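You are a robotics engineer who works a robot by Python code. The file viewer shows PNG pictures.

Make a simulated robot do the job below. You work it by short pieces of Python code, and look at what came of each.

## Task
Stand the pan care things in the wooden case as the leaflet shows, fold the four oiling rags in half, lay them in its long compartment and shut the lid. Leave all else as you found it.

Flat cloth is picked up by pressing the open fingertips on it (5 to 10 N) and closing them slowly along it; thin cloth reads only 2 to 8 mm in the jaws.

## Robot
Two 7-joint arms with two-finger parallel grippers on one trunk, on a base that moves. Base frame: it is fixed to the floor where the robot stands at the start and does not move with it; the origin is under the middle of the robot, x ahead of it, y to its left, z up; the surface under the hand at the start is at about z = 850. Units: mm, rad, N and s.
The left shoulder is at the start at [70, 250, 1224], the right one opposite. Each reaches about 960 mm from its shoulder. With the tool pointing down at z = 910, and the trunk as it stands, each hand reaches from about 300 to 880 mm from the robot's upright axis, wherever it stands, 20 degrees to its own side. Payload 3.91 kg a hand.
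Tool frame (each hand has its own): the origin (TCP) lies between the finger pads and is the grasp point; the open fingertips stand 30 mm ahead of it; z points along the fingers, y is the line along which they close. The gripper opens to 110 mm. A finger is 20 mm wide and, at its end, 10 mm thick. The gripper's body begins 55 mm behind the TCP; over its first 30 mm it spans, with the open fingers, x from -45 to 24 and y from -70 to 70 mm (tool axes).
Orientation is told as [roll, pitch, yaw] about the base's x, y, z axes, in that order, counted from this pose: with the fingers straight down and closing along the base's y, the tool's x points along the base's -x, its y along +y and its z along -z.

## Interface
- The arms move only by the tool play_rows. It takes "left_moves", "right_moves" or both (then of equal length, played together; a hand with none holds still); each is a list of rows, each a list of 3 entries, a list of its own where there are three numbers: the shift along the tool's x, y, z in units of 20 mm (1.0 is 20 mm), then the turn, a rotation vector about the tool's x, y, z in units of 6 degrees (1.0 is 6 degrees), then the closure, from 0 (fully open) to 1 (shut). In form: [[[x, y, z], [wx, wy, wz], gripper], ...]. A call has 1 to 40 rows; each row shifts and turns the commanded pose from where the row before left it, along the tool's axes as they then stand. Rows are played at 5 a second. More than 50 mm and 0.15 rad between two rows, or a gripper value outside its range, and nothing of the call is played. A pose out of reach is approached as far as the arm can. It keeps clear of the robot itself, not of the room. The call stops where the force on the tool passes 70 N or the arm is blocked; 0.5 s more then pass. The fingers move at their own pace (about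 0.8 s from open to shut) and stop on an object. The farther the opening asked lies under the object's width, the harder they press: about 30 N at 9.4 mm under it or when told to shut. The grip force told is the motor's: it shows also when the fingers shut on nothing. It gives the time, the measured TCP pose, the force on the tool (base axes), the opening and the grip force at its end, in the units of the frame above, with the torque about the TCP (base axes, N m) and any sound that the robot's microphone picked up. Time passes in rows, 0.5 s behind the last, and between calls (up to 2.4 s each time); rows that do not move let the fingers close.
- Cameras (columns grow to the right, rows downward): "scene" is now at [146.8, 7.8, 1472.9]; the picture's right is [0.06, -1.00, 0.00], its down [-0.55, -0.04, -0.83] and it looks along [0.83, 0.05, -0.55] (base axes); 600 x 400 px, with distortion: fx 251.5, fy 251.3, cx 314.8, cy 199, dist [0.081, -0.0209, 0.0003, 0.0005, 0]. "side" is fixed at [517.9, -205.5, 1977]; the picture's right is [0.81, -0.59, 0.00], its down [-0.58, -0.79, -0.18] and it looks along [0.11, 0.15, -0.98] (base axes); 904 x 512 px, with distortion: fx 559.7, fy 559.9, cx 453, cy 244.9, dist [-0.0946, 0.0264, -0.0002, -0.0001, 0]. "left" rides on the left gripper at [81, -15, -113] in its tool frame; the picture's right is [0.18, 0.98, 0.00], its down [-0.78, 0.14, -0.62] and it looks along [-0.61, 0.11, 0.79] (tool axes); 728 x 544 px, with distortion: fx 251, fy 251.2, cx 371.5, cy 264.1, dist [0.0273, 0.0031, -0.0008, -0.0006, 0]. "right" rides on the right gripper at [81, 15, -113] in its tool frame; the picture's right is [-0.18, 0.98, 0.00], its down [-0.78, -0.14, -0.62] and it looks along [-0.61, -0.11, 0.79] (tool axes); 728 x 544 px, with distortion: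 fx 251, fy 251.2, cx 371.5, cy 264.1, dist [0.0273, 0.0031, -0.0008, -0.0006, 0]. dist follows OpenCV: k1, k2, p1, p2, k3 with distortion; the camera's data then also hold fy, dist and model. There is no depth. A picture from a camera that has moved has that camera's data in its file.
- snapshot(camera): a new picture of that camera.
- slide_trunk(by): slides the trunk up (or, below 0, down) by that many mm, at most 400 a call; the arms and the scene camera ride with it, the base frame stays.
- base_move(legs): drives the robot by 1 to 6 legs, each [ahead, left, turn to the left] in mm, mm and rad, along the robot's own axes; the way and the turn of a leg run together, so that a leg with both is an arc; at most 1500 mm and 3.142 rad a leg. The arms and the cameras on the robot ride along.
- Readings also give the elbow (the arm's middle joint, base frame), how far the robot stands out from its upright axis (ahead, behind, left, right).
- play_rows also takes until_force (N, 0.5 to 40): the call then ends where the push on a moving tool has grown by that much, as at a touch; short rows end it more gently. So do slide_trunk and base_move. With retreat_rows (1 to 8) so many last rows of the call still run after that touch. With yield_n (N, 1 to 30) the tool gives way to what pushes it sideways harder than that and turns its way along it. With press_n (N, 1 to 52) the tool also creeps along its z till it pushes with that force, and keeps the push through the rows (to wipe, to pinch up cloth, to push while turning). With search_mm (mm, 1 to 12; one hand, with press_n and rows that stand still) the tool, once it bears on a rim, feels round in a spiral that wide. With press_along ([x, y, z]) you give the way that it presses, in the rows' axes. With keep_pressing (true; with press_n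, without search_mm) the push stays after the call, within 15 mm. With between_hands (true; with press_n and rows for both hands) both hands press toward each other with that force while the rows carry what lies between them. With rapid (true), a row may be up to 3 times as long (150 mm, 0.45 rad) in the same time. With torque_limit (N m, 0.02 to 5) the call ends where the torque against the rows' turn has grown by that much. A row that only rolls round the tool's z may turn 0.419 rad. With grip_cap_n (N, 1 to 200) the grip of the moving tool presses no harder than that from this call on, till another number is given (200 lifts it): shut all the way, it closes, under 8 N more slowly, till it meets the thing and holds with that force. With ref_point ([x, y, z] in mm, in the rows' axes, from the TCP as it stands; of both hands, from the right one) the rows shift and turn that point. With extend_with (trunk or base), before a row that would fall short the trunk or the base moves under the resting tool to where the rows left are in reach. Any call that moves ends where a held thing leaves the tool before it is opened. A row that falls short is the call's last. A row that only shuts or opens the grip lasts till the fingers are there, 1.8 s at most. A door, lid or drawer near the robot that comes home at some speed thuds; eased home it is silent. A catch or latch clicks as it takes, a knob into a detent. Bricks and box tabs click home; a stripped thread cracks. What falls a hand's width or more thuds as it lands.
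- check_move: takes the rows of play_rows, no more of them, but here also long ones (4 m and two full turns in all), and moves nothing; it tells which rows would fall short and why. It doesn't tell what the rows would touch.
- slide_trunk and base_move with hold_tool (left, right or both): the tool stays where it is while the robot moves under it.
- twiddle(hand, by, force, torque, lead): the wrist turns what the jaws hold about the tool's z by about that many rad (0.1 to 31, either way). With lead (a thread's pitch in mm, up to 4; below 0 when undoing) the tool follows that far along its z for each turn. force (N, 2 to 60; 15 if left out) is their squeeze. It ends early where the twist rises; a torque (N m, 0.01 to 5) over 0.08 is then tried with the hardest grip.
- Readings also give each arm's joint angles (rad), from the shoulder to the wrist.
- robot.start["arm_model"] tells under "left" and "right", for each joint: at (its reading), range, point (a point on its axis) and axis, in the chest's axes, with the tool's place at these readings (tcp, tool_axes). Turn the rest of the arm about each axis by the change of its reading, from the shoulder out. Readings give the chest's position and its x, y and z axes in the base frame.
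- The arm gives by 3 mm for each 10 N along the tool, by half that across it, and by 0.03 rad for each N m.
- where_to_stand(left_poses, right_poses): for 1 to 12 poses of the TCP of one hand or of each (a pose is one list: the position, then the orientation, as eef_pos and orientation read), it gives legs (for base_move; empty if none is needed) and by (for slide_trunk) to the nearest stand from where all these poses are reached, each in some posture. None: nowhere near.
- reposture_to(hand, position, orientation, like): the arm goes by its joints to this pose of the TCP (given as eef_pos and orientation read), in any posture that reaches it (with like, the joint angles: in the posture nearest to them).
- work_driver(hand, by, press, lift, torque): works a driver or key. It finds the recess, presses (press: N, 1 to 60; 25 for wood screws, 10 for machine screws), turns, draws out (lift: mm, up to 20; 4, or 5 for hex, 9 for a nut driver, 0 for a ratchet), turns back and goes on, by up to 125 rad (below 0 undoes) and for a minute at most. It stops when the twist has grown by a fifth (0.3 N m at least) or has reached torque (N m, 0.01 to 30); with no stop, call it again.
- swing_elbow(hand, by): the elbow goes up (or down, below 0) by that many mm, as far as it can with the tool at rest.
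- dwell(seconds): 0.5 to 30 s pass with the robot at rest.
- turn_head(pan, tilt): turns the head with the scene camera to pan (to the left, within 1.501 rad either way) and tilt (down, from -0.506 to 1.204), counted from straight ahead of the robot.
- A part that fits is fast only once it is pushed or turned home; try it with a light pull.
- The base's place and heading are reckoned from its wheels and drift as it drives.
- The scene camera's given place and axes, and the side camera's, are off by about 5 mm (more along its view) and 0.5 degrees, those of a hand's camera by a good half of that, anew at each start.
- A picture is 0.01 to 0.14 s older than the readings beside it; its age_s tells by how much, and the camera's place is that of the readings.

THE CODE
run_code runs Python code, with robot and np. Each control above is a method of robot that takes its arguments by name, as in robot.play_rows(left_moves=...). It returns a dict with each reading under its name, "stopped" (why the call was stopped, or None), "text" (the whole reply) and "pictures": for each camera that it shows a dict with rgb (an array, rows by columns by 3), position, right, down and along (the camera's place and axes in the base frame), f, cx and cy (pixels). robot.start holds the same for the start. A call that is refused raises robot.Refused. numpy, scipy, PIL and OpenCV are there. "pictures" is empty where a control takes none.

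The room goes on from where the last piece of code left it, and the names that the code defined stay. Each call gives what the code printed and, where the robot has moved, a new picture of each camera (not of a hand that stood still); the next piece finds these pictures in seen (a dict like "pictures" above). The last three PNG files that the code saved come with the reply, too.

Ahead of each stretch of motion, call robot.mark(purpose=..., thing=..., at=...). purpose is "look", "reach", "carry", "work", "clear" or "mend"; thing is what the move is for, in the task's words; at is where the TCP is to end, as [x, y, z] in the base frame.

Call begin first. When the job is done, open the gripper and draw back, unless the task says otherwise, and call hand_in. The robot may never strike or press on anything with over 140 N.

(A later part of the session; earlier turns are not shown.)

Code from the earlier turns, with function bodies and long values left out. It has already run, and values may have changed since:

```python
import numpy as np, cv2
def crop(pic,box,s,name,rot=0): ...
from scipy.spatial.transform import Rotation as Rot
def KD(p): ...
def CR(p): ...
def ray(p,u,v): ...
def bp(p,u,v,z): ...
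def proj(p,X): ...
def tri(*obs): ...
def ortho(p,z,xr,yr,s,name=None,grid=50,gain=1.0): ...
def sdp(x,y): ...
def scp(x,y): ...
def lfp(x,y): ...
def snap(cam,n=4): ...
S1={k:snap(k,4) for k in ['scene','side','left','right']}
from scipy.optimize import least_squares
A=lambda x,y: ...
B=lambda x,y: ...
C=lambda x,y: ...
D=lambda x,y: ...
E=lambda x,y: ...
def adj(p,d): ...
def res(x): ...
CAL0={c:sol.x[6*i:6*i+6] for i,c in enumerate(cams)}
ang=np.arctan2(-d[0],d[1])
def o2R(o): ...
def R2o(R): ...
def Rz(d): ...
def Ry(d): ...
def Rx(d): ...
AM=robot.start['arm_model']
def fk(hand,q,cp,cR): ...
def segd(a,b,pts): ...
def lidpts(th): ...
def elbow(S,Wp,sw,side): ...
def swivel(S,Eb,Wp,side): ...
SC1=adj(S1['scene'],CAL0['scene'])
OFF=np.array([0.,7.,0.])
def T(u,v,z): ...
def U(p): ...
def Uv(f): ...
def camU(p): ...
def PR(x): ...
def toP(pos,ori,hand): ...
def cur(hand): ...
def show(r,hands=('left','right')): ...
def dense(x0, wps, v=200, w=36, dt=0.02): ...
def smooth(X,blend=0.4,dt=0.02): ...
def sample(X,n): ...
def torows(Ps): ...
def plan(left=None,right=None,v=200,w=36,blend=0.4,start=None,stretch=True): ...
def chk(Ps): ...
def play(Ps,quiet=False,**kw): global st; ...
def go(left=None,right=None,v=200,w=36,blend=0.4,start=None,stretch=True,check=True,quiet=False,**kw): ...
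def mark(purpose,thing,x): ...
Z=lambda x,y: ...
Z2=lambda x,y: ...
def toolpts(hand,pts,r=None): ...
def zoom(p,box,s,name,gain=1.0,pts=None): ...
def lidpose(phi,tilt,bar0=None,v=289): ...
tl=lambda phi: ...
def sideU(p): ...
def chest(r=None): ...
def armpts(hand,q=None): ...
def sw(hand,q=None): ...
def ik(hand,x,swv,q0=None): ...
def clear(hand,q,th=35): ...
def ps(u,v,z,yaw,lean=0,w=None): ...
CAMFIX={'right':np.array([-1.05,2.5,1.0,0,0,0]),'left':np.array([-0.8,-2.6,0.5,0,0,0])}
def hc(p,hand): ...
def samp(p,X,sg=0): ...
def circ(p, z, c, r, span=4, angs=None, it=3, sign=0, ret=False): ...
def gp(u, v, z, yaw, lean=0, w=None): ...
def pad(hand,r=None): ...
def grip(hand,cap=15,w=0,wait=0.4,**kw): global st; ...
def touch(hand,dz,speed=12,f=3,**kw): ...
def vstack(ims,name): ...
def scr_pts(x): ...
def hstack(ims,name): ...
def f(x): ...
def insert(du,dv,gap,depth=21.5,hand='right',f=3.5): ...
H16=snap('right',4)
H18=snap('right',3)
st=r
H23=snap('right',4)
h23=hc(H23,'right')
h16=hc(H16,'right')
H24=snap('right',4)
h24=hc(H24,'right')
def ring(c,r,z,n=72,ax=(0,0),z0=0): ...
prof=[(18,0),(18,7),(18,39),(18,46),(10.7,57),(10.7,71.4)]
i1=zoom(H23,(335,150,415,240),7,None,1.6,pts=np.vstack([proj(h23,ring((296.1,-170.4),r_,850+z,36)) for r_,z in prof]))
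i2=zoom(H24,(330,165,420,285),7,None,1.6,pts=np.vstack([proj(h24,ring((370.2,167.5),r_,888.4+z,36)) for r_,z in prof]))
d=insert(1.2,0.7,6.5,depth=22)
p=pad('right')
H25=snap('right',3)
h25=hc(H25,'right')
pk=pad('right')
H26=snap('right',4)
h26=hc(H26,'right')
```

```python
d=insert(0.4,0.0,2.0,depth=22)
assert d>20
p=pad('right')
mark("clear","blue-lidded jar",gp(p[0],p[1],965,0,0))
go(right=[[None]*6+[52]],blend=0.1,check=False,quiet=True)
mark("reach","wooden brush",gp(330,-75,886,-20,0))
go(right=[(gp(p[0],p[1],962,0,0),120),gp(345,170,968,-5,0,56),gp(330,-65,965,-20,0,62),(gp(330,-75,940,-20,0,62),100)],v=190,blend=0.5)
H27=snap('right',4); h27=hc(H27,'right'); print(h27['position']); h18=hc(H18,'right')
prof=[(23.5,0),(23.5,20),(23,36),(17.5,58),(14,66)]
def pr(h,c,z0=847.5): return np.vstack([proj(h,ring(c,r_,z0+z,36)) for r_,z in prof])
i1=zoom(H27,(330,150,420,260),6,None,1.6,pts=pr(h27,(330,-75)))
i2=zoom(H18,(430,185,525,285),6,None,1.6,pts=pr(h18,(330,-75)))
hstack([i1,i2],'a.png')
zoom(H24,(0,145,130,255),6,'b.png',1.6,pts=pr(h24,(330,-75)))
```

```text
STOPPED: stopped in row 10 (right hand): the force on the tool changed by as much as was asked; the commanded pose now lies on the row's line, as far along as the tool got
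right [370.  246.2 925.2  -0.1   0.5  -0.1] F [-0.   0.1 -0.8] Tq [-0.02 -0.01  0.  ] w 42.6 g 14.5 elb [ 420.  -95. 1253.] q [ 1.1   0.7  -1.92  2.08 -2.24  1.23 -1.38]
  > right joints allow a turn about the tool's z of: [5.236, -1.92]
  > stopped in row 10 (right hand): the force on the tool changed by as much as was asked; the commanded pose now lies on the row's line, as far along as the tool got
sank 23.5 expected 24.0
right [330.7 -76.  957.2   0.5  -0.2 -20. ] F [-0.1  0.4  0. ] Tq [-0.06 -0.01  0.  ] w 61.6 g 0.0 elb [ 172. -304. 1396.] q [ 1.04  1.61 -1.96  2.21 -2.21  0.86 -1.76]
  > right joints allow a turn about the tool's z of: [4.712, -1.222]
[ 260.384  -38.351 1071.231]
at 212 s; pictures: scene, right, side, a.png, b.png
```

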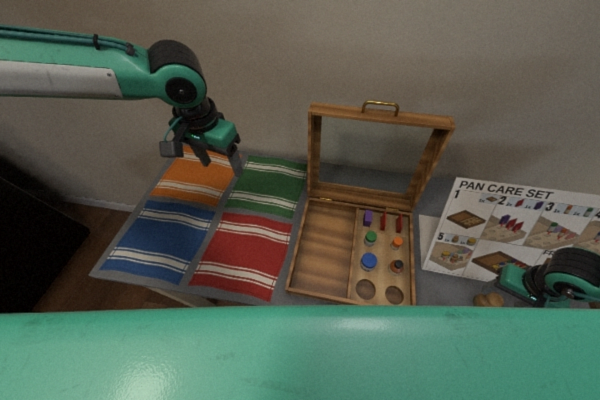

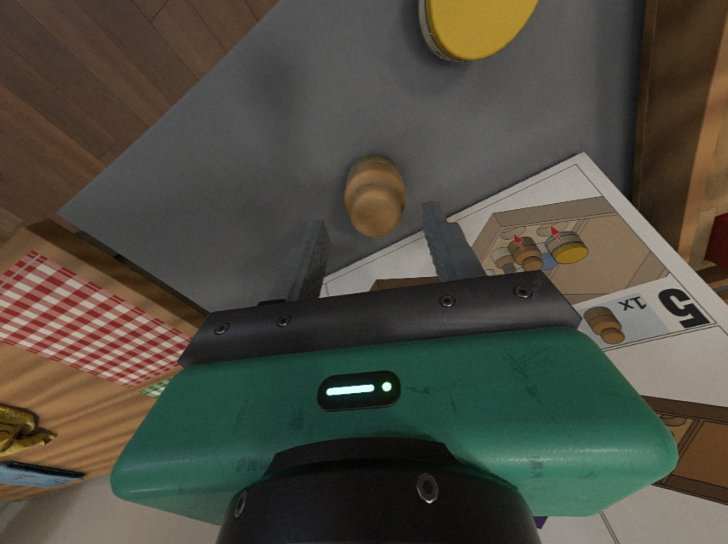

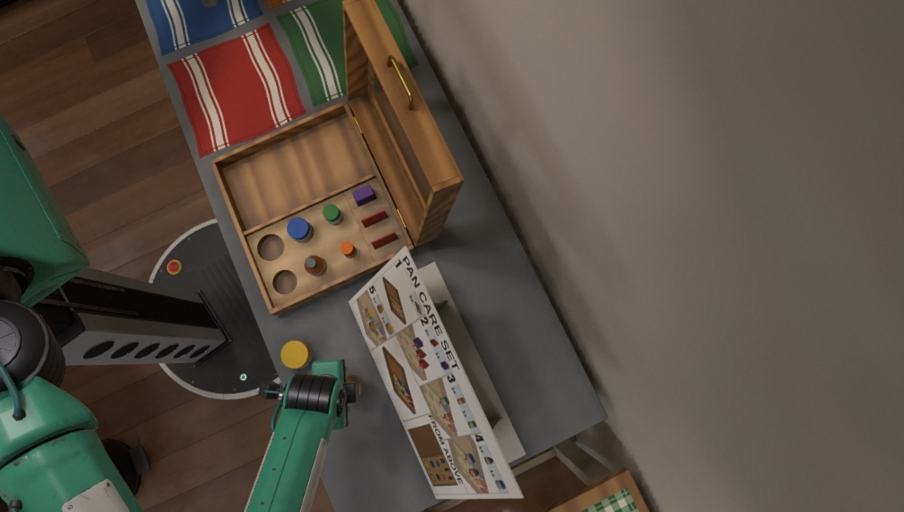

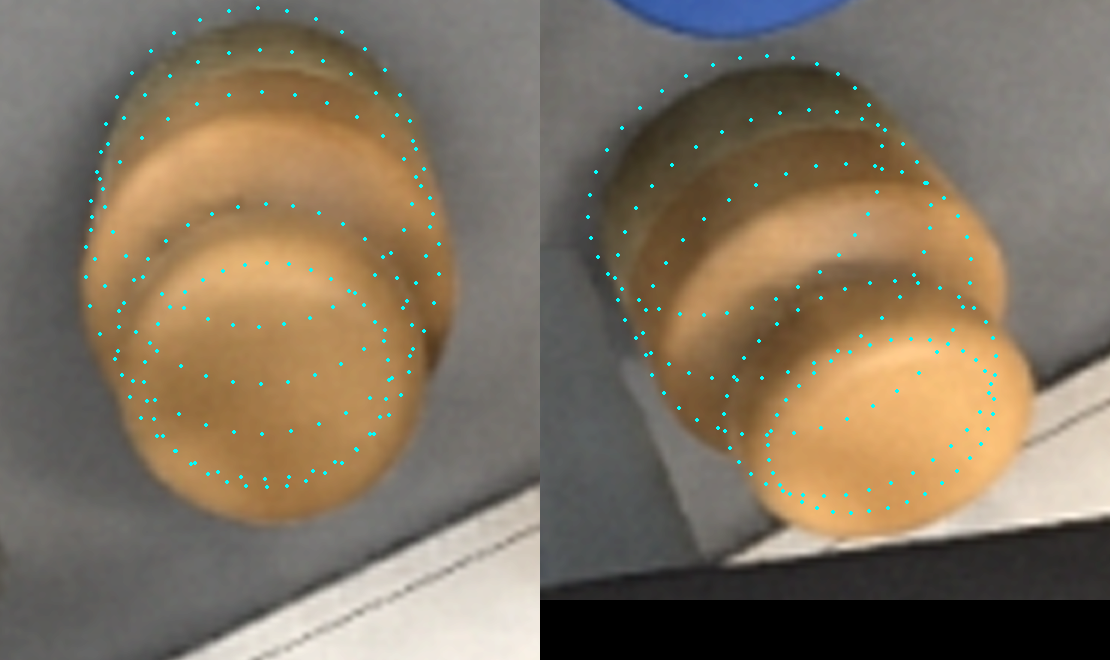

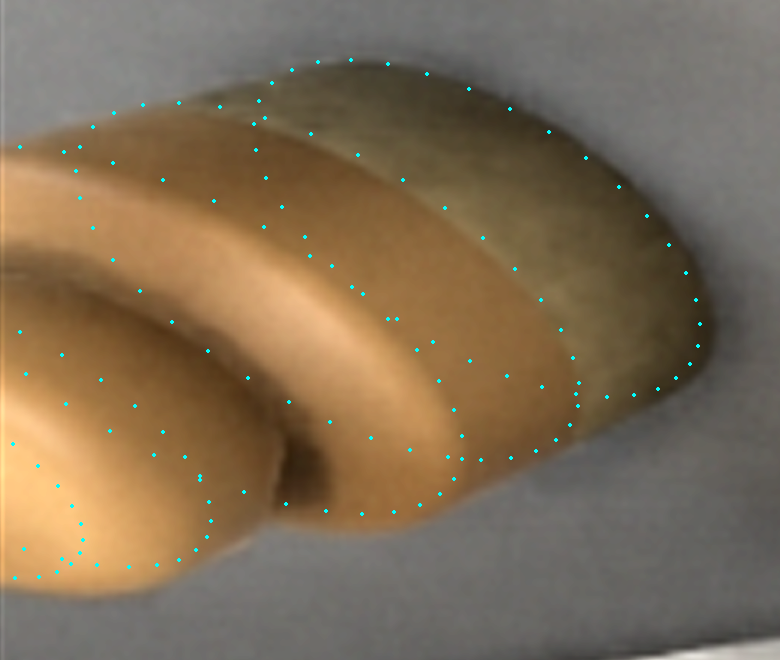

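```python
o=circ(h27,885.5,(332,-75),23.3,span=2.5,angs=np.r_[np.arange(55,100,4),np.arange(205,250,4)]); print(o)
o2=circ(h27,867.5,(332,-75),23.3,span=2.0,angs=np.arange(100,205,4)); print(o2)
o3=circ(h27,909,(332,-75),17.5,span=3,angs=np.arange(-100,50,5)); print(o3)
u,v=332.0,-75.0
cand=np.array([x[:2] for x in (o,o2,o3) if np.linalg.norm(x[:2]-[u,v])<2.5]); 
if len(cand): u,v=cand.mean(0)
print(u,v)
go(right=[gp(u,v,885,-20,0,60)],v=80,blend=0.3,quiet=True)
grip('right',16); pk=pad('right'); print(pk)
mark("carry","wooden brush",gp(296.6,167.7,894,0,0))
go(right=[(gp(u,v,925,-20,0),110),gp(330,-65,958,-19,0),gp(310,60,958,-10,0),gp(298,160,950,-1,0),(gp(297.3,167.7,922,0,0),80)],v=190,blend=0.5)
print(pad('right'))
H28=snap('right',4); h28=hc(H28,'right'); print(h28['position'])
print('yellow hole',circ(h28,881,(297,245),28))
ortho(h28,881,(250,340),(115,220),9,'a.png',gain=1.5,grid=10)
```

```text
[330.79 -74.65  47.82   0.18]
[326.39 -70.69  36.96   0.29]
[333.67 -76.27  35.58   0.09]
332.23 -75.46000000000001
right [331.7 -75.2 905.2   0.    0.  -20.1] F [-0.3  0.4  0.1] Tq [-0.05 -0.03  0.01] w 46.4 g 13.6 elb [ 207. -295. 1369.] q [ 0.97  1.49 -1.99  2.1  -2.31  0.78 -1.66]
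  > left_mean force: [-0.04, -0.49, 0.23]
  > right_mean force: [-0.15, 0.32, 0.24]
  > right joints allow a turn about the tool's z of: [4.712, -1.396]
[331.72  -75.219 885.2  ]
right [297.  167.1 941.5   0.1   0.    0. ] F [-0.3  0.3 -0.4] Tq [-0.04 -0.03  0.  ] w 46.4 g 14.6 elb [ 368. -172. 1265.] q [ 1.03  0.92 -2.    2.33 -2.44  1.24 -1.32]
  > right joints allow a turn about the tool's z of: [5.236, -2.094]
[297.027 167.176 921.5  ]
[ 218.007  179.378 1055.144]
yellow hole [296.66 245.78  56.04   0.1 ]
at 219 s; pictures: scene, right, side, a.png
```

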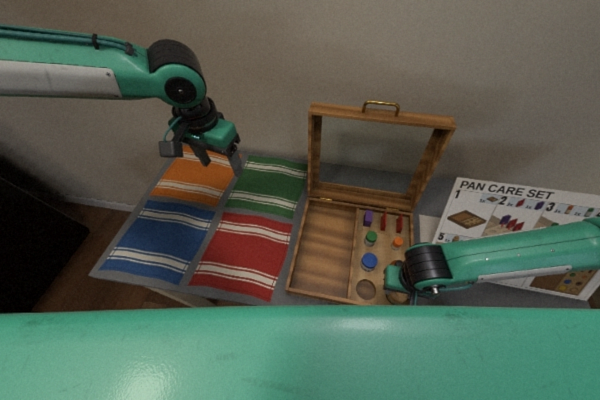

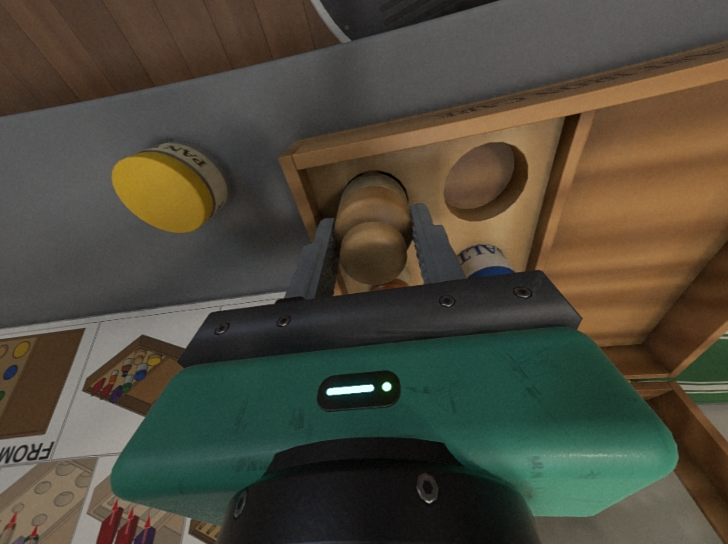

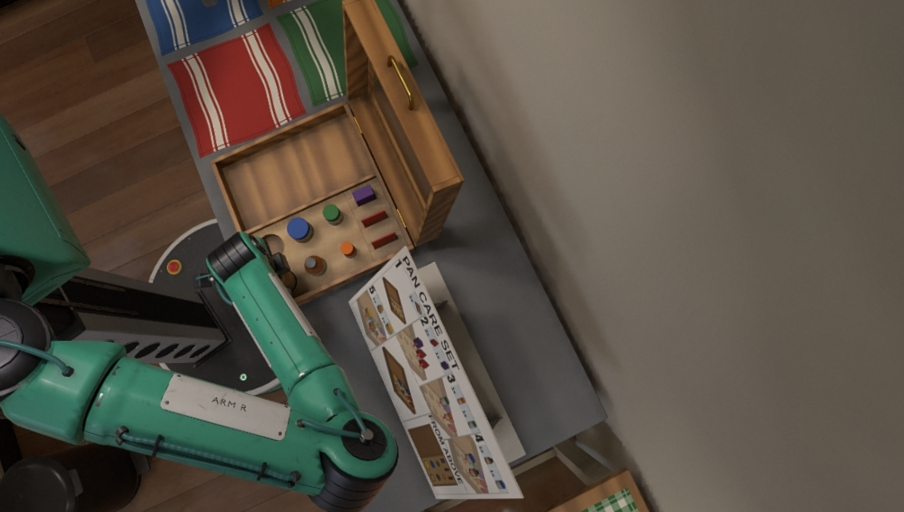

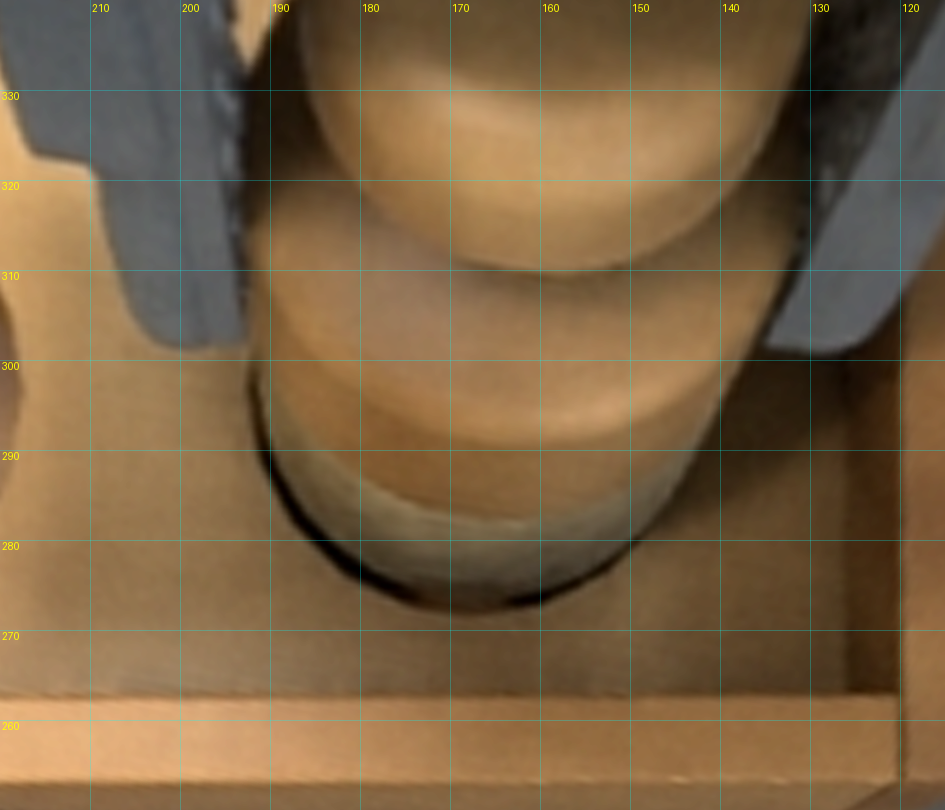

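```python
d=insert(1.0,0.4,4.8,depth=22)
assert d>23
p=pad('right')
mark("clear","wooden brush",gp(p[0],p[1],955,0,0))
go(right=[[None]*6+[53]],blend=0.1,check=False,quiet=True)
mark("reach","yellow wax tin",gp(261,27.5,893,-10,0))
go(right=[(gp(p[0],p[1],952,0,0),110),gp(270,50,948,-8,0,68),(gp(261,27.5,925,-10,0,70),100)],v=170,blend=0.5)
H29=snap('right',3); h29=hc(H29,'right'); print(h29['position'])
for z in (895,898,901): print(z,circ(h29,z,(261,27.5),26.5,span=3))
ortho(h29,898,(205,315),(-30,90),7,'a.png',gain=1.4,grid=10)
```

```text
STOPPED: stopped in row 10 (right hand): the force on the tool changed by as much as was asked; the commanded pose now lies on the row's line, as far along as the tool got
right [297.6 167.1 916.2   0.1   0.1   0. ] F [ 0.   0.4 -0.4] Tq [-0.05  0.    0.01] w 46.4 g 14.0 elb [ 367. -166. 1253.] q [ 1.    0.9  -2.01  2.26 -2.48  1.21 -1.32]
  > right joints allow a turn about the tool's z of: [5.236, -2.094]
  > stopped in row 10 (right hand): the force on the tool changed by as much as was asked; the commanded pose now lies on the row's line, as far along as the tool got
sank 25.3 expected 26.8
right [261.8  27.2 945.2  -0.1   0.   -9.5] F [-0.3  0.4  0.1] Tq [-0.06 -0.02  0.  ] w 70.5 g 0.0 elb [ 240. -280. 1342.] q [ 0.96  1.38 -2.06  2.4  -2.58  1.03 -1.43]
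  > right joints allow a turn about the tool's z of: [4.538, -1.745]
[ 185.792   52.505 1059.153]
895 [262.53  26.36  52.52   0.11]
898 [261.11  26.83  51.6    0.1 ]
901 [259.71  27.32  50.62   0.1 ]
at 225 s; pictures: scene, right, side, a.png
```

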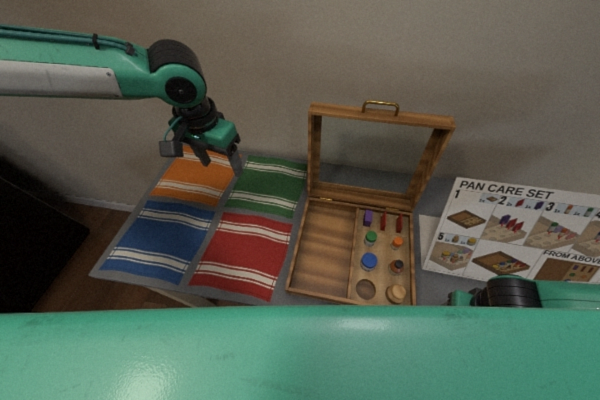

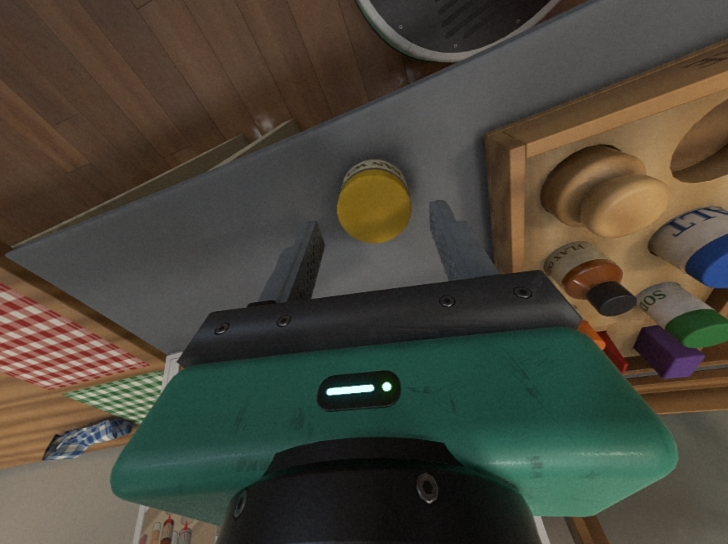

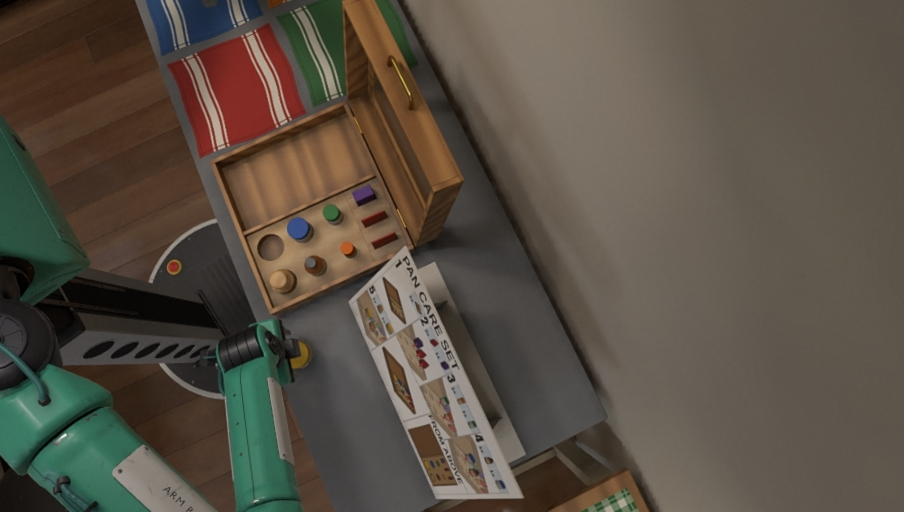

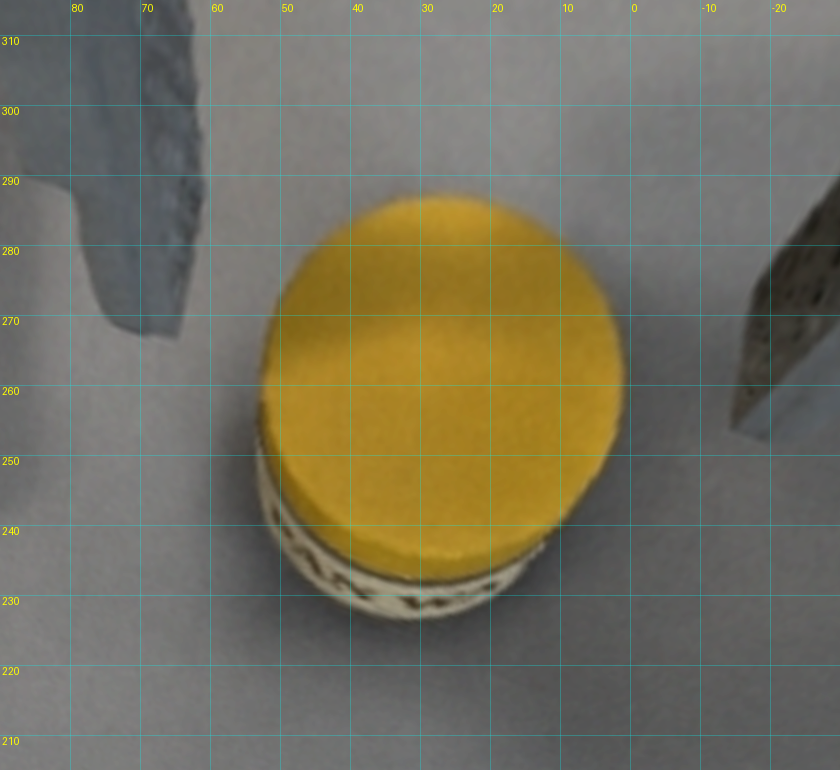

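```python
go(right=[gp(262.3,26.5,891.5,-10,0,66)],v=80,blend=0.3,quiet=True)
grip('right',16); pk=pad('right'); print(pk)
mark("carry","yellow wax tin",gp(296.3,245.5,901,0,0))
go(right=[(gp(264,27,930,-10,0),110),gp(290,50,984,-9,0),gp(298,225,984,-2,0),gp(297,245,965,0,0),(gp(297,245.5,929,0,0),80)],v=180,blend=0.5)
print(pad('right'))
H30=snap('right',4); h30=hc(H30,'right'); print(h30['position'])
ortho(h30,881,(250,340),(190,300),9,'a.png',gain=1.5,grid=10)
```

```text
right [262.   26.5 911.4   0.1  -0.1 -10. ] F [-0.   0.2  0. ] Tq [-0.02 -0.    0.  ] w 53.2 g 14.1 elb [ 257. -270. 1325.] q [ 0.94  1.31 -2.1   2.31 -2.64  0.97 -1.36]
  > left_mean force: [-0.33, -0.48, 0.29]
  > right_mean force: [-0.14, 0.39, 0.09]
  > right joints allow a turn about the tool's z of: [4.538, -1.745]
[262.058  26.522 891.4  ]
right [298.  246.3 948.7   0.2   0.1  -0.1] F [-0.1  0.4 -0.8] Tq [-0.05 -0.01  0.01] w 53.2 g 14.8 elb [ 410.  -95. 1234.] q [ 1.04  0.69 -1.94  2.26 -2.36  1.35 -1.2 ]
  > right joints allow a turn about the tool's z of: [5.061, -2.269]
[297.942 246.343 928.7  ]
[ 219.209  258.24  1062.638]
at 230 s; pictures: scene, right, side, a.png
```

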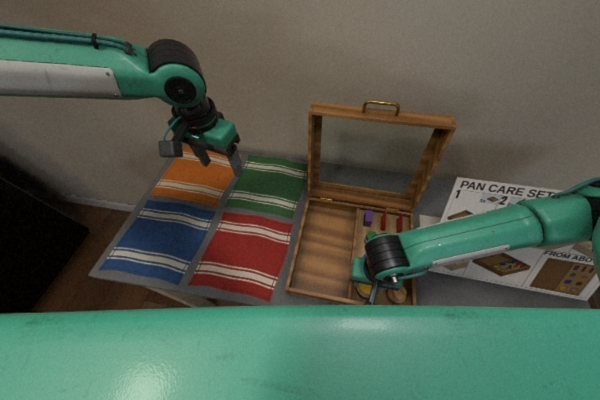

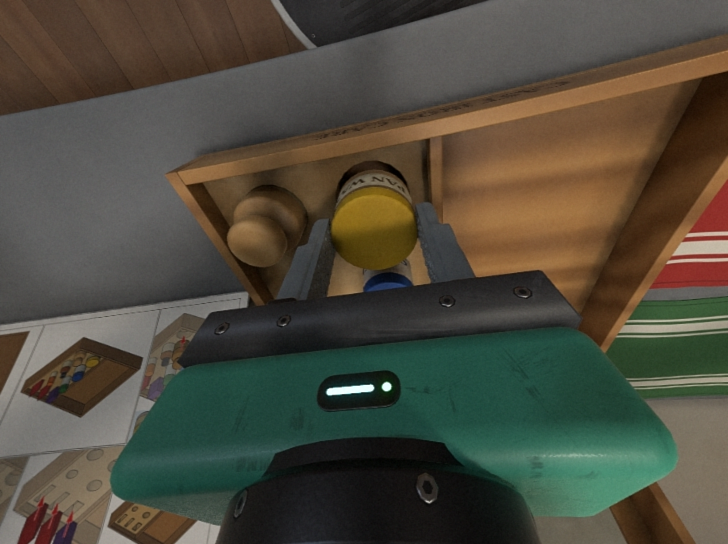

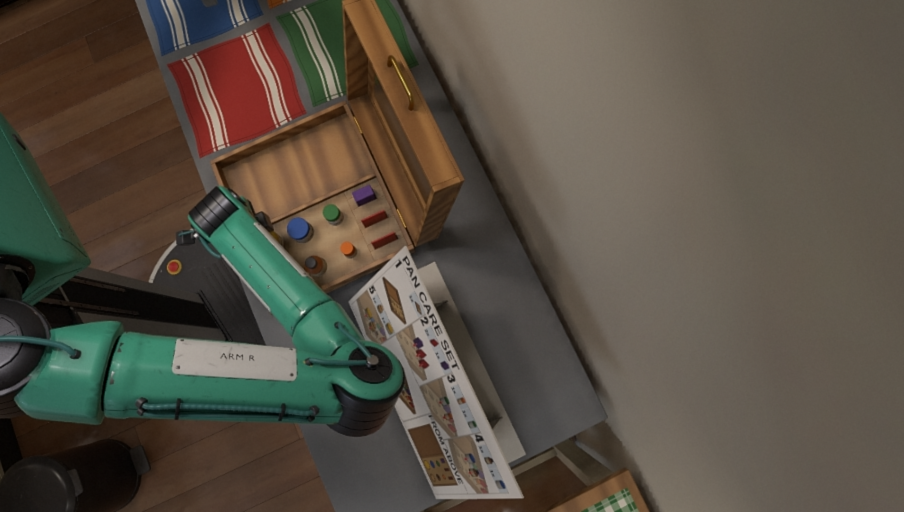

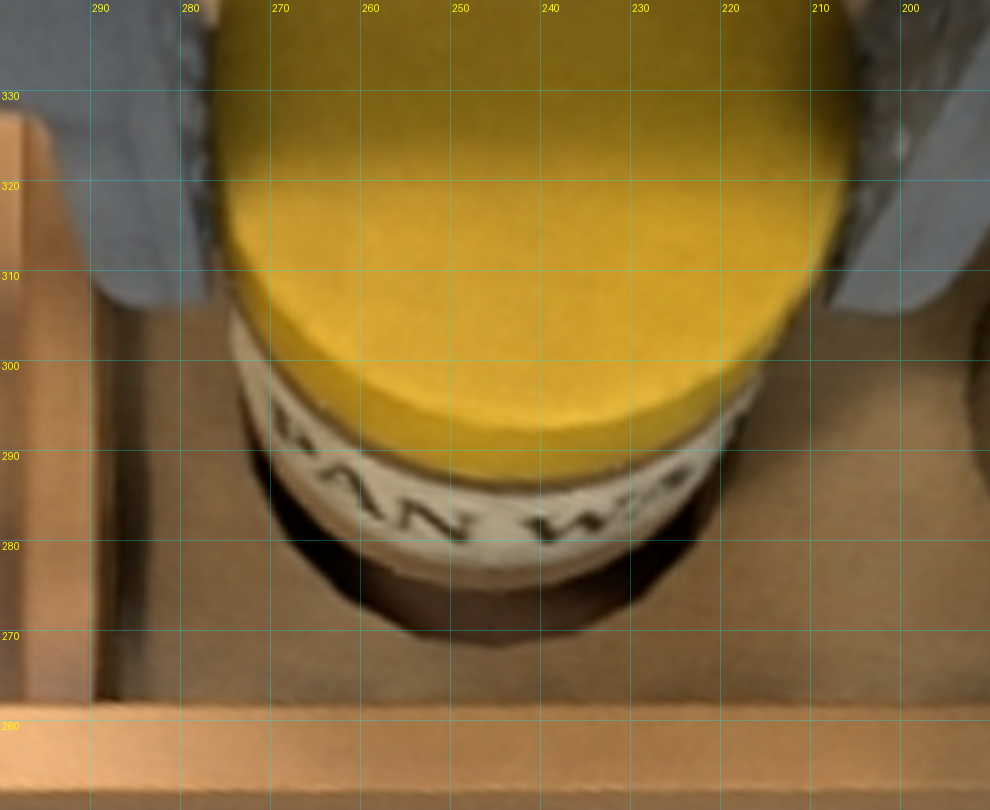

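```python
d=insert(-2.4,-0.2,5.5,depth=22)
assert d>23
p=pad('right')
mark("clear","yellow wax tin",gp(330,250,1010,0,0))
go(right=[[None]*6+[59]],blend=0.1,check=False,quiet=True)
go(right=[(gp(p[0],p[1],945,0,0),110),gp(335,255,1010,0,0,70)],v=150,blend=0.4)
H31=snap('right',4); h31=hc(H31,'right'); HL2=snap('left',4); hl2=hc(HL2,'left')
zoom(H31,(150,0,560,300),3,'a.png',1.4)
ortho(hl2,851,(200,780),(440,1060),2,'b.png',gain=1.5)
```

```text
STOPPED: stopped in row 11 (right hand): the force on the tool changed by as much as was asked; the commanded pose now lies on the row's line, as far along as the tool got
right [295.7 246.  921.3   0.2   0.2  -0.2] F [-0.4  0.2 -0.7] Tq [-0.02 -0.04  0.  ] w 53.2 g 14.5 elb [ 404.  -91. 1221.] q [ 1.    0.67 -1.96  2.21 -2.4   1.31 -1.21]
  > right joints allow a turn about the tool's z of: [5.061, -2.269]
  > stopped in row 11 (right hand): the force on the tool changed by as much as was asked; the commanded pose now lies on the row's line, as far along as the tool got
sank 27.4 expected 27.5
right [ 334.   254.2 1030.1   -0.    -0.1   -0.1] F [-0.3  0.5 -0.2] Tq [-0.07 -0.03  0.01] w 69.2 g 0.1 elb [ 429.  -99. 1281.] q [ 1.19  0.71 -1.81  2.34 -2.13  1.44 -1.25]
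  > right joints allow a turn about the tool's z of: [4.712, -2.094]
at 236 s; pictures: scene, right, side, a.png, b.png
```

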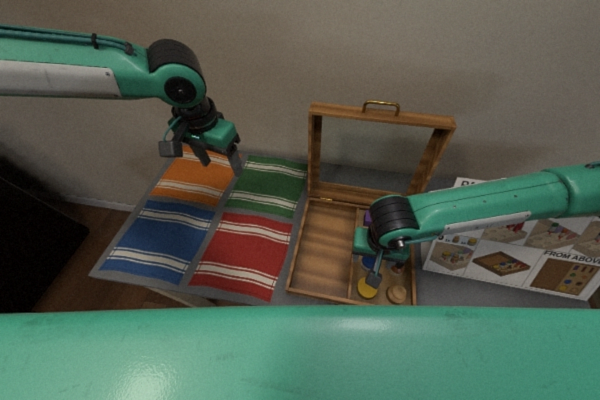

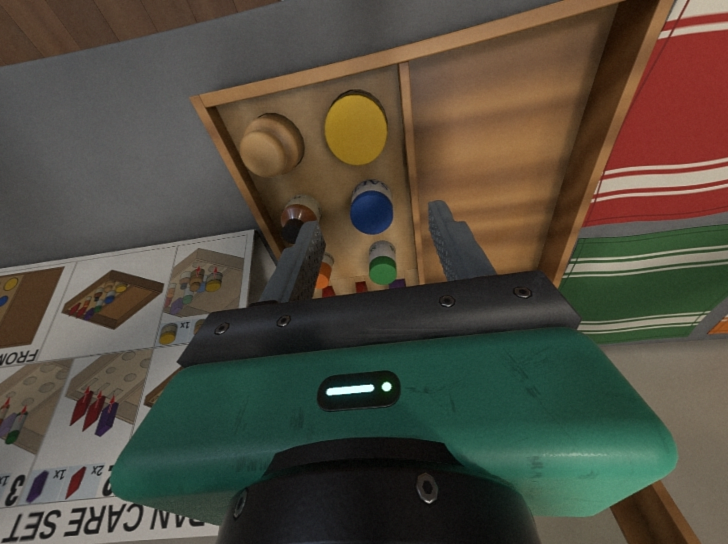

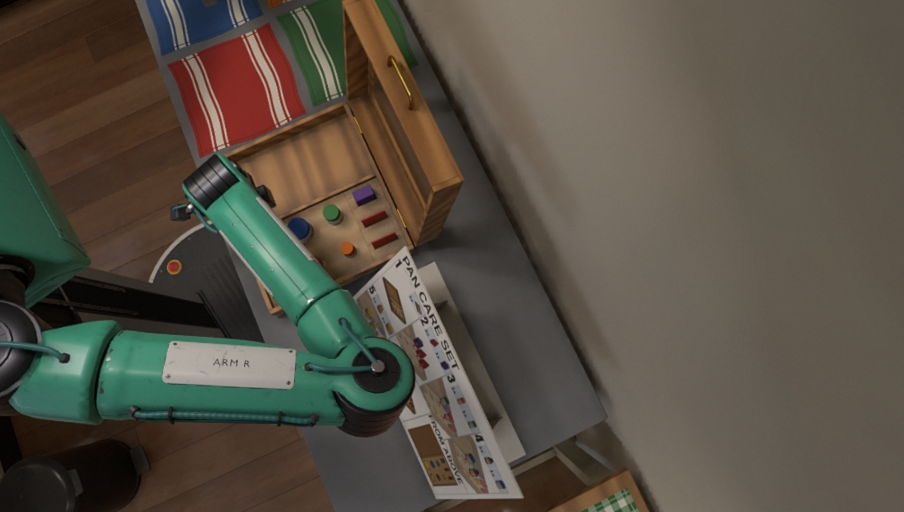

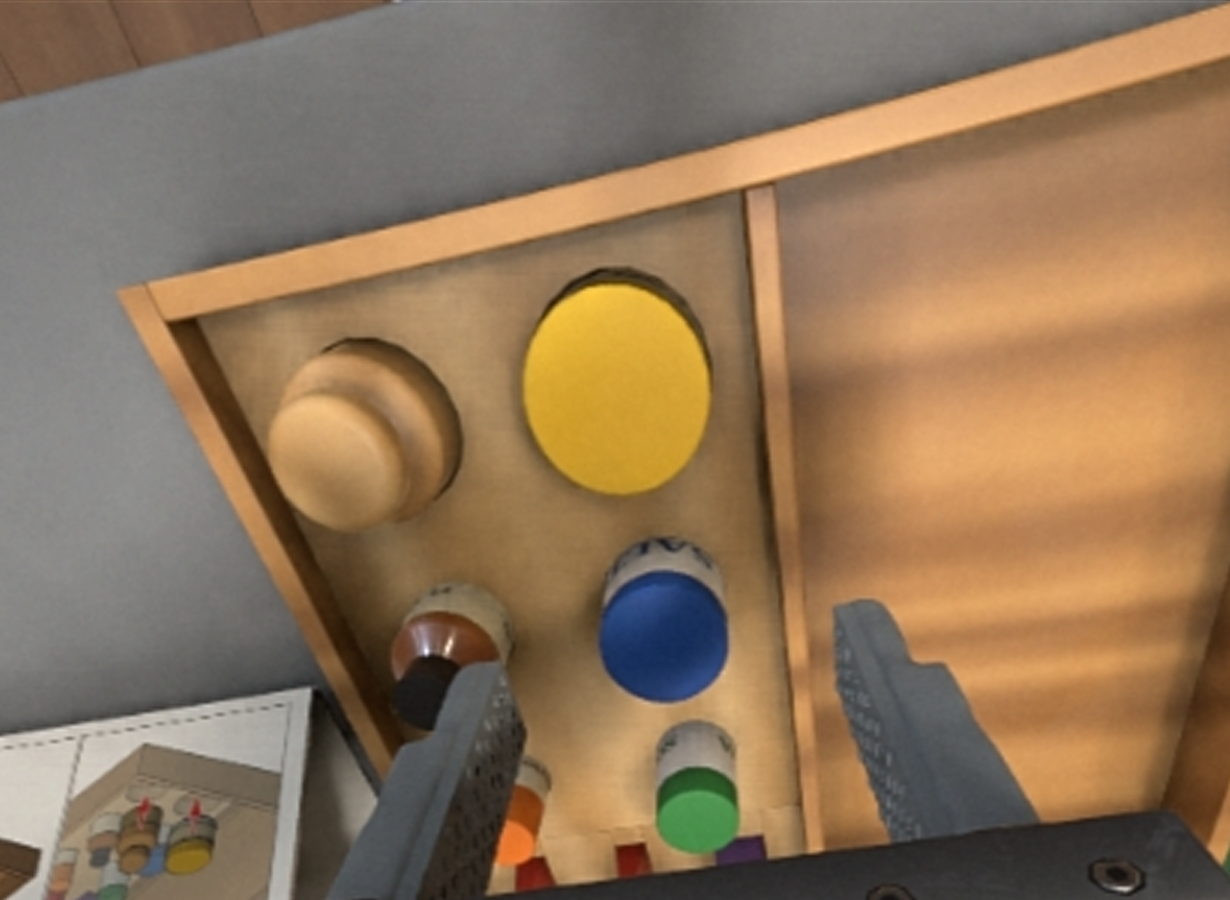

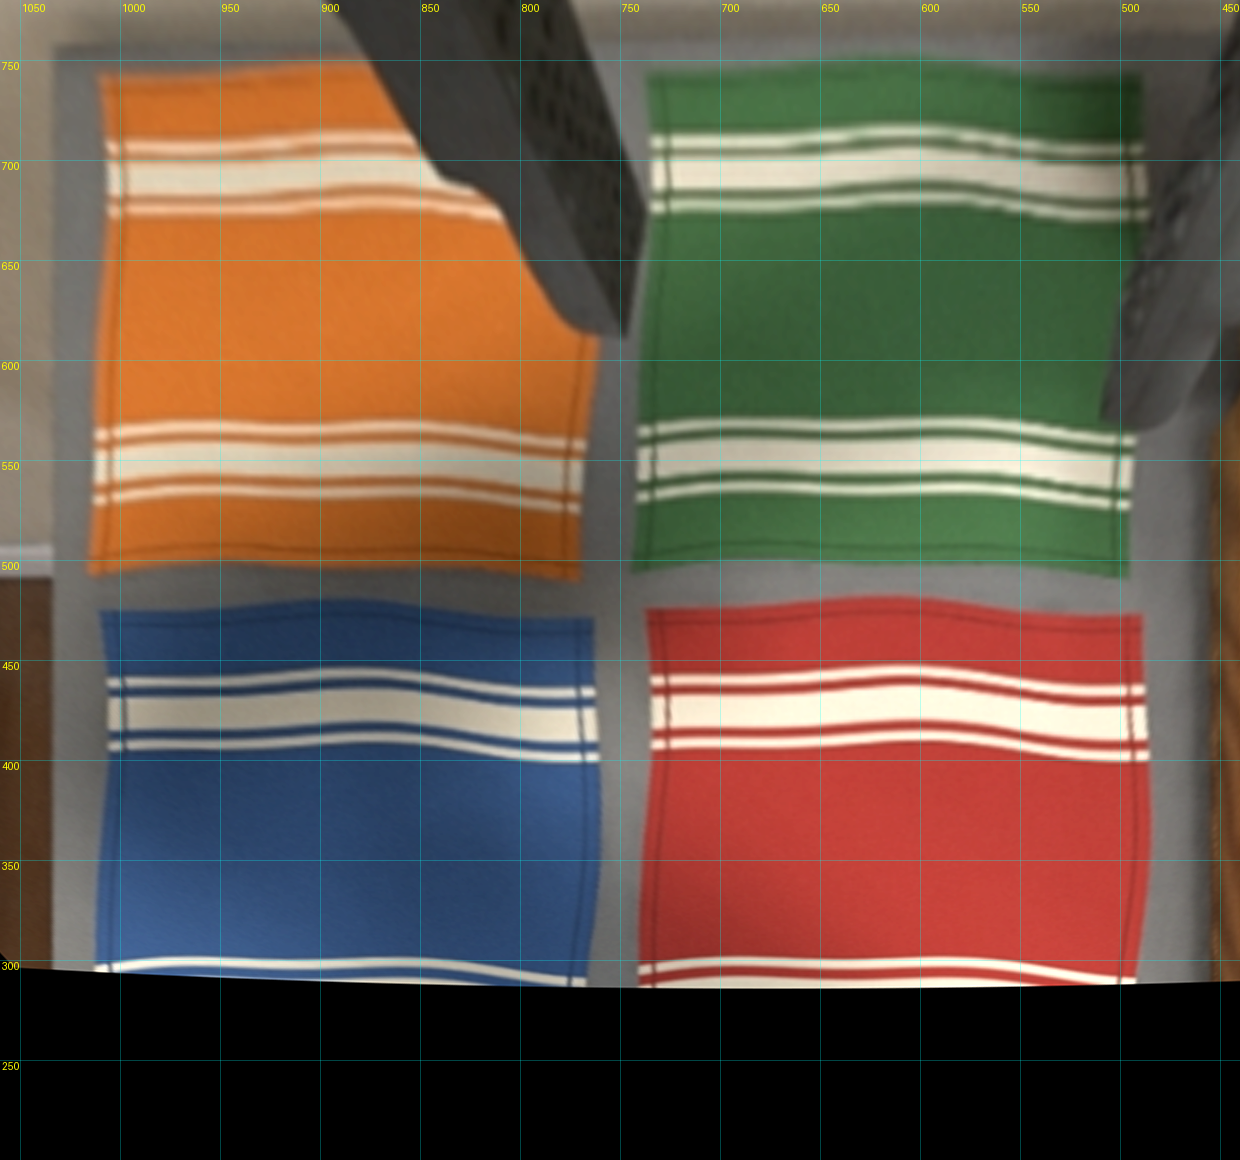

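```python
print('leg foot',U(bp(SC1,335/2.4,718/2.4,0))+OFF)
RNG=np.array(AM['left']['range'])
def ik2(hand,x,swv,c,R,q0):
    Rt=PR(x); side=1 if hand=='right' else -1
    def f(q):
        p,t,Rr,_=fk(hand,q,c,R)
        return np.r_[t-x[:3],200*Rot.from_matrix(Rr@Rt.T).as_rotvec(),0.05*(swivel(p[1],p[3],p[5],side)-swv)]
    s=least_squares(f,np.clip(q0,RNG[:,0]+.06,RNG[:,1]-.06),bounds=(RNG[:,0]+.05,RNG[:,1]-.05),max_nfev=60); p=fk(hand,s.x,c,R)[0]
    return s.x,np.abs(s.fun[:6]).max(),p
def segseg(a,b,c,d): return segd(a,b,np.linspace(c,d,25))
def trial(ru,rv,hd,cz,pairs):
    c=np.array([ru,rv,cz])+Rz(hd)@[4,0,0]; R=Rz(hd); print('stand',ru,rv,hd,cz)
    for n,(u,v,z) in pairs.items():
        ql,el,pl=ik2('left',np.array([u+95,v,z,0,0,0.]),80,c,R,st['left_joint angles']); qr,er,pr_=ik2('right',np.array([u-95,v,z,0,0,0.]),80,c,R,st['right_joint angles'])
        print('  ',n,'L',round(el,1),ql.round(2),pl[3].round(),'lid',round(segd(pl[5],pl[3],lidpts(100))),'| R',round(er,1),qr.round(2),pr_[3].round(),'lid',round(segd(pr_[5],pr_[3],lidpts(100))),'arms',round(segseg(pl[5],pl[3],pr_[5],pr_[3])))
A_=dict(red=(350,615,880),redup=(350,615,1040),green=(620,615,880),greenup=(620,615,1040),cin=(407,440,1020),cend=(407,320,895))
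B_=dict(blue=(350,887,880),blueup=(350,887,1040),orange=(620,887,880),orangeup=(620,887,1040),cin=(407,310,1020),cend=(407,430,905))
trial(-40,520,-8,1290,A_); trial(-40,720,-8,1290,B_)
```

```text
leg foot [242.904 989.528   0.   ]
stand -40 520 -8 1290
   red L 0.0 [ 1.35  0.7  -1.93  1.96  1.2  -1.19  1.5 ] [ 404.  953. 1215.] lid 212 | R 0.0 [ 1.4  -0.19 -2.07  1.86 -1.88  1.18 -1.12] [ 386.  300. 1216.] lid 229 arms 178
   redup L 0.0 [ 1.65  0.76 -1.85  2.12  1.51 -1.35  1.5 ] [ 399.  973. 1312.] lid 232 | R 0.0 [ 1.63 -0.14 -1.78  2.02 -1.61  1.35 -1.12] [ 394.  281. 1311.] lid 247 arms 176
   green L 0.0 [ 1.34  0.38 -1.78  0.96  1.57 -1.21  0.74] [ 446.  834. 1201.] lid 171 | R 0.0 [ 1.36 -0.19 -1.93  1.11 -1.62  1.2  -1.94] [ 383.  300. 1205.] lid 130 arms 131
   greenup L 0.0 [ 1.58  0.46 -1.77  1.14  1.66 -1.4   0.81] [ 449.  865. 1292.] lid 167 | R 0.0 [ 1.59 -0.12 -1.77  1.28 -1.49  1.39 -1.88] [ 394.  275. 1295.] lid 148 arms 132
   cin L 0.0 [ 1.59  0.29 -1.8   1.67  1.57 -1.34  1.51] [ 462.  799. 1294.] lid 113 | R 0.0 [ 1.61  0.37 -1.86  2.24 -1.71  1.33 -1.4 ] [ 353.   83. 1300.] lid 281 arms 189
   cend L 0.0 [ 1.4  -0.05 -1.9   1.23  1.51 -1.21  1.46] [ 446.  662. 1216.] lid 92 | R 0.0 [ 1.37  0.7  -2.02  2.21 -2.06  1.22 -1.65] [ 268.  -22. 1220.] lid 279 arms 188
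stand -40 720 -8 1290
   blue L 0.0 [ 1.3   0.89 -1.88  2.01  1.17 -1.19  1.37] [ 358. 1217. 1215.] lid 451 | R 0.0 [ 1.37 -0.35 -2.04  1.67 -1.81  1.2  -1.17] [ 372.  564. 1209.] lid 262 arms 180
   blueup L 0.0 [ 1.68  0.96 -1.89  2.18  1.5  -1.35  1.36] [ 350. 1235. 1313.] lid 461 | R 0.0 [ 1.62 -0.31 -1.76  1.83 -1.57  1.36 -1.15] [ 384.  549. 1308.] lid 269 arms 178
   orange L 0.0 [ 1.33  0.51 -1.76  1.02  1.55 -1.2   0.67] [ 432. 1086. 1203.] lid 433 | R 0.2 [ 1.2  -0.35 -1.7   0.87 -1.84  1.35 -2.01] [ 356.  568. 1155.] lid 269 arms 123
   orangeup L 0.0 [ 1.59  0.6  -1.78  1.2   1.66 -1.39  0.73] [ 431. 1116. 1294.] lid 432 | R 0.0 [ 1.57 -0.31 -1.76  1.07 -1.47  1.4  -1.91] [ 385.  549. 1289.] lid 262 arms 122
   cin L 42.9 [ 1.4  -0.35 -1.57  0.91  1.41 -1.32  1.4 ] [ 402.  751. 1231.] lid 131 | R 0.0 [ 1.74  1.34 -2.02  2.27 -1.72  1.33 -2.34] [  50.   65. 1300.] lid 300 arms 190
   cend L 0.0 [ 1.38 -0.3  -1.9   0.89  1.6  -1.24  1.36] [ 409.  769. 1213.] lid 93 | R 0.0 [ 1.33  0.98 -1.93  2.23 -2.04  1.23 -1.92] [ 177.  111. 1226.] lid 280 arms 184
at 236 s; pictures: none, as the robot has not moved
```

```python
def basepose():
    x,y,h=st['robot x, y, heading']; p=U([x,y,0]); return np.array([p[0],p[1],np.degrees(h-ang)])
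def leg_to(u,v,hd):
    b=basepose(); th=hd-b[2]; d=(Rz(-b[2]-th/2)@[u-b[0],v-b[1],0])[:2]/np.sinc(np.radians(th)/2/np.pi)
    return [float(d[0]),float(d[1]),float(np.radians(th))]
print(basepose(),leg_to(-40,525,-8))
mark("reach","red oiling rag",[255,615,880])
r=robot.base_move(legs=[leg_to(-40,525,-8)]); st=r; show(r); print(basepose())
r=robot.slide_trunk(by=-115,hold_tool='right'); st=r; show(r); print(r['chest position'])
```

```text
[-18.103 319.546  10.948] [-16.6797352749386, 206.89122030468764, -0.330711085090559]
left [ 480.5  666.8 1200.3   -0.    -0.4  -28.7] F [-0.1  0.1  0.4] Tq [-0.01 -0.02  0.  ] w 70.9 g 0.1 elb [ 370. 1005. 1497.] q [ 1.94  0.82 -2.04  2.09  1.68 -1.28  0.83]
right [ 273.3  351.6 1030.4    0.2   -0.1  -19. ] F [-0.1  0.4  0.2] Tq [-0.05 -0.02  0.01] w 69.2 g 0.2 elb [ 248.  -16. 1281.] q [ 1.19  0.72 -1.81  2.34 -2.13  1.43 -1.25]
[-40.765 527.527  -7.959]
left [ 480.2  665.  1085.6    0.    -0.5  -28.8] F [-0.3 -0.5  0.5] Tq [ 0.06 -0.04  0.01] w 70.9 g 0.1 elb [ 371. 1005. 1382.] q [ 1.93  0.82 -2.04  2.09  1.68 -1.28  0.83]
right [ 273.4  350.1 1030.9    0.1   -0.2  -18.9] F [-0.2  0.3 -0.2] Tq [-0.04 -0.02 -0.01] w 69.2 g 0.0 elb [ 263.  -21. 1230.] q [ 1.39  0.73 -1.64  2.47 -1.81  1.56 -1.2 ]
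[63.4, 532.0, 1288.1]
at 240 s; pictures: scene, right, left, side
```

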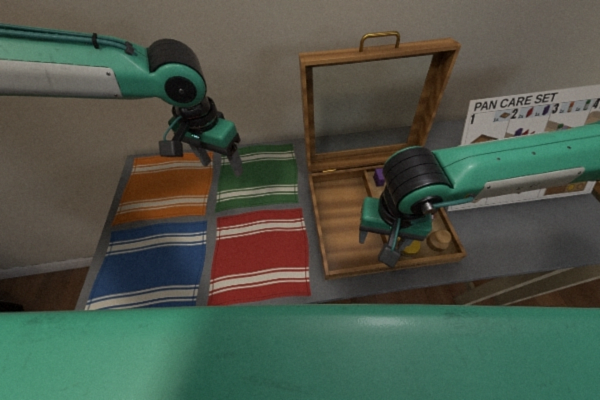

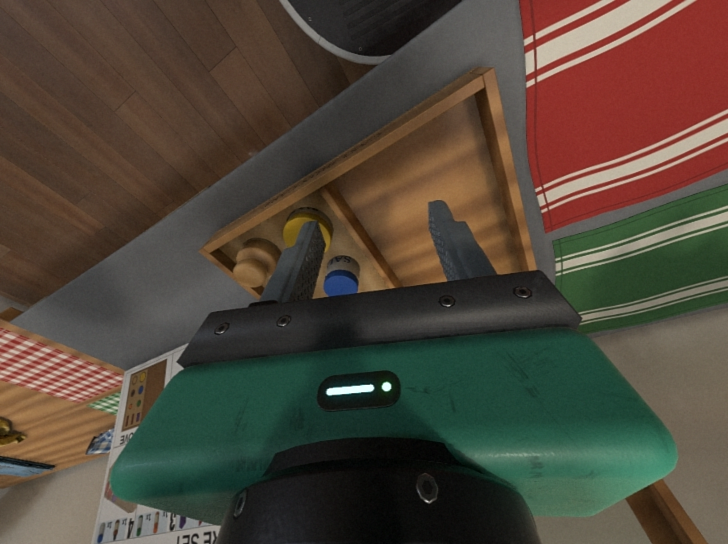

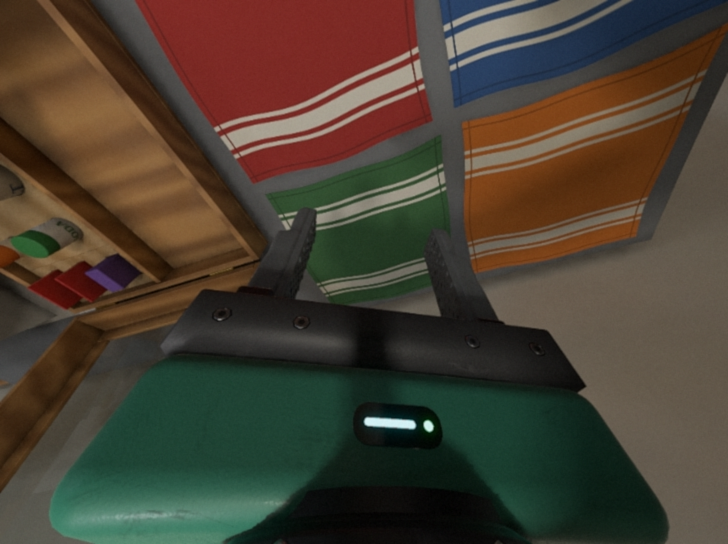

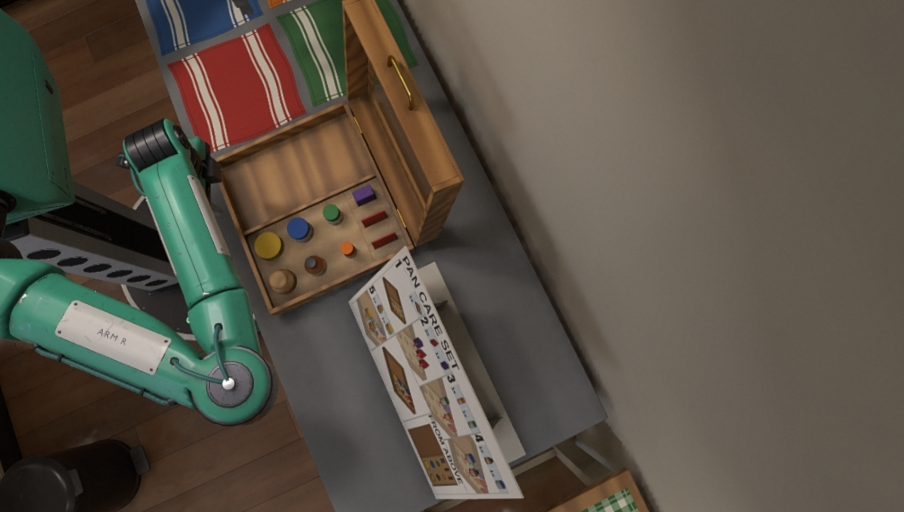

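```python
# scene camera correction kept in its own axes
_R=CR(S1['scene']); CAMFIX['scene']=np.r_[_R.T@CAL0['scene'][:3],_R.T@CAL0['scene'][3:]]
G={k:hc(snap(k,3),k) for k in ('scene','left','right')}
ortho(G['scene'],850,(190,790),(260,1060),1.6,'a.png',gain=1.5)
ortho(G['right'],850,(190,790),(260,780),1.8,'b.png',gain=1.4)
ortho(G['left'],850,(330,790),(260,1060),1.6,'c.png',gain=1.6)
print('case FL rim (right cam)',bp(G['right'],493,68,894),'FR',bp(G['right'],198,251,894),'inner FL',bp(G['right'],483,89,894),'div F',bp(G['right'],323,190,893))
```

```text
case FL rim (right cam) [251.781 468.881 894.   ] FR [254.782 120.927 894.   ] inner FL [261.178 459.144 894.   ] div F [265.66  295.602 893.   ]
at 240 s; pictures: a.png, b.png, c.png
```

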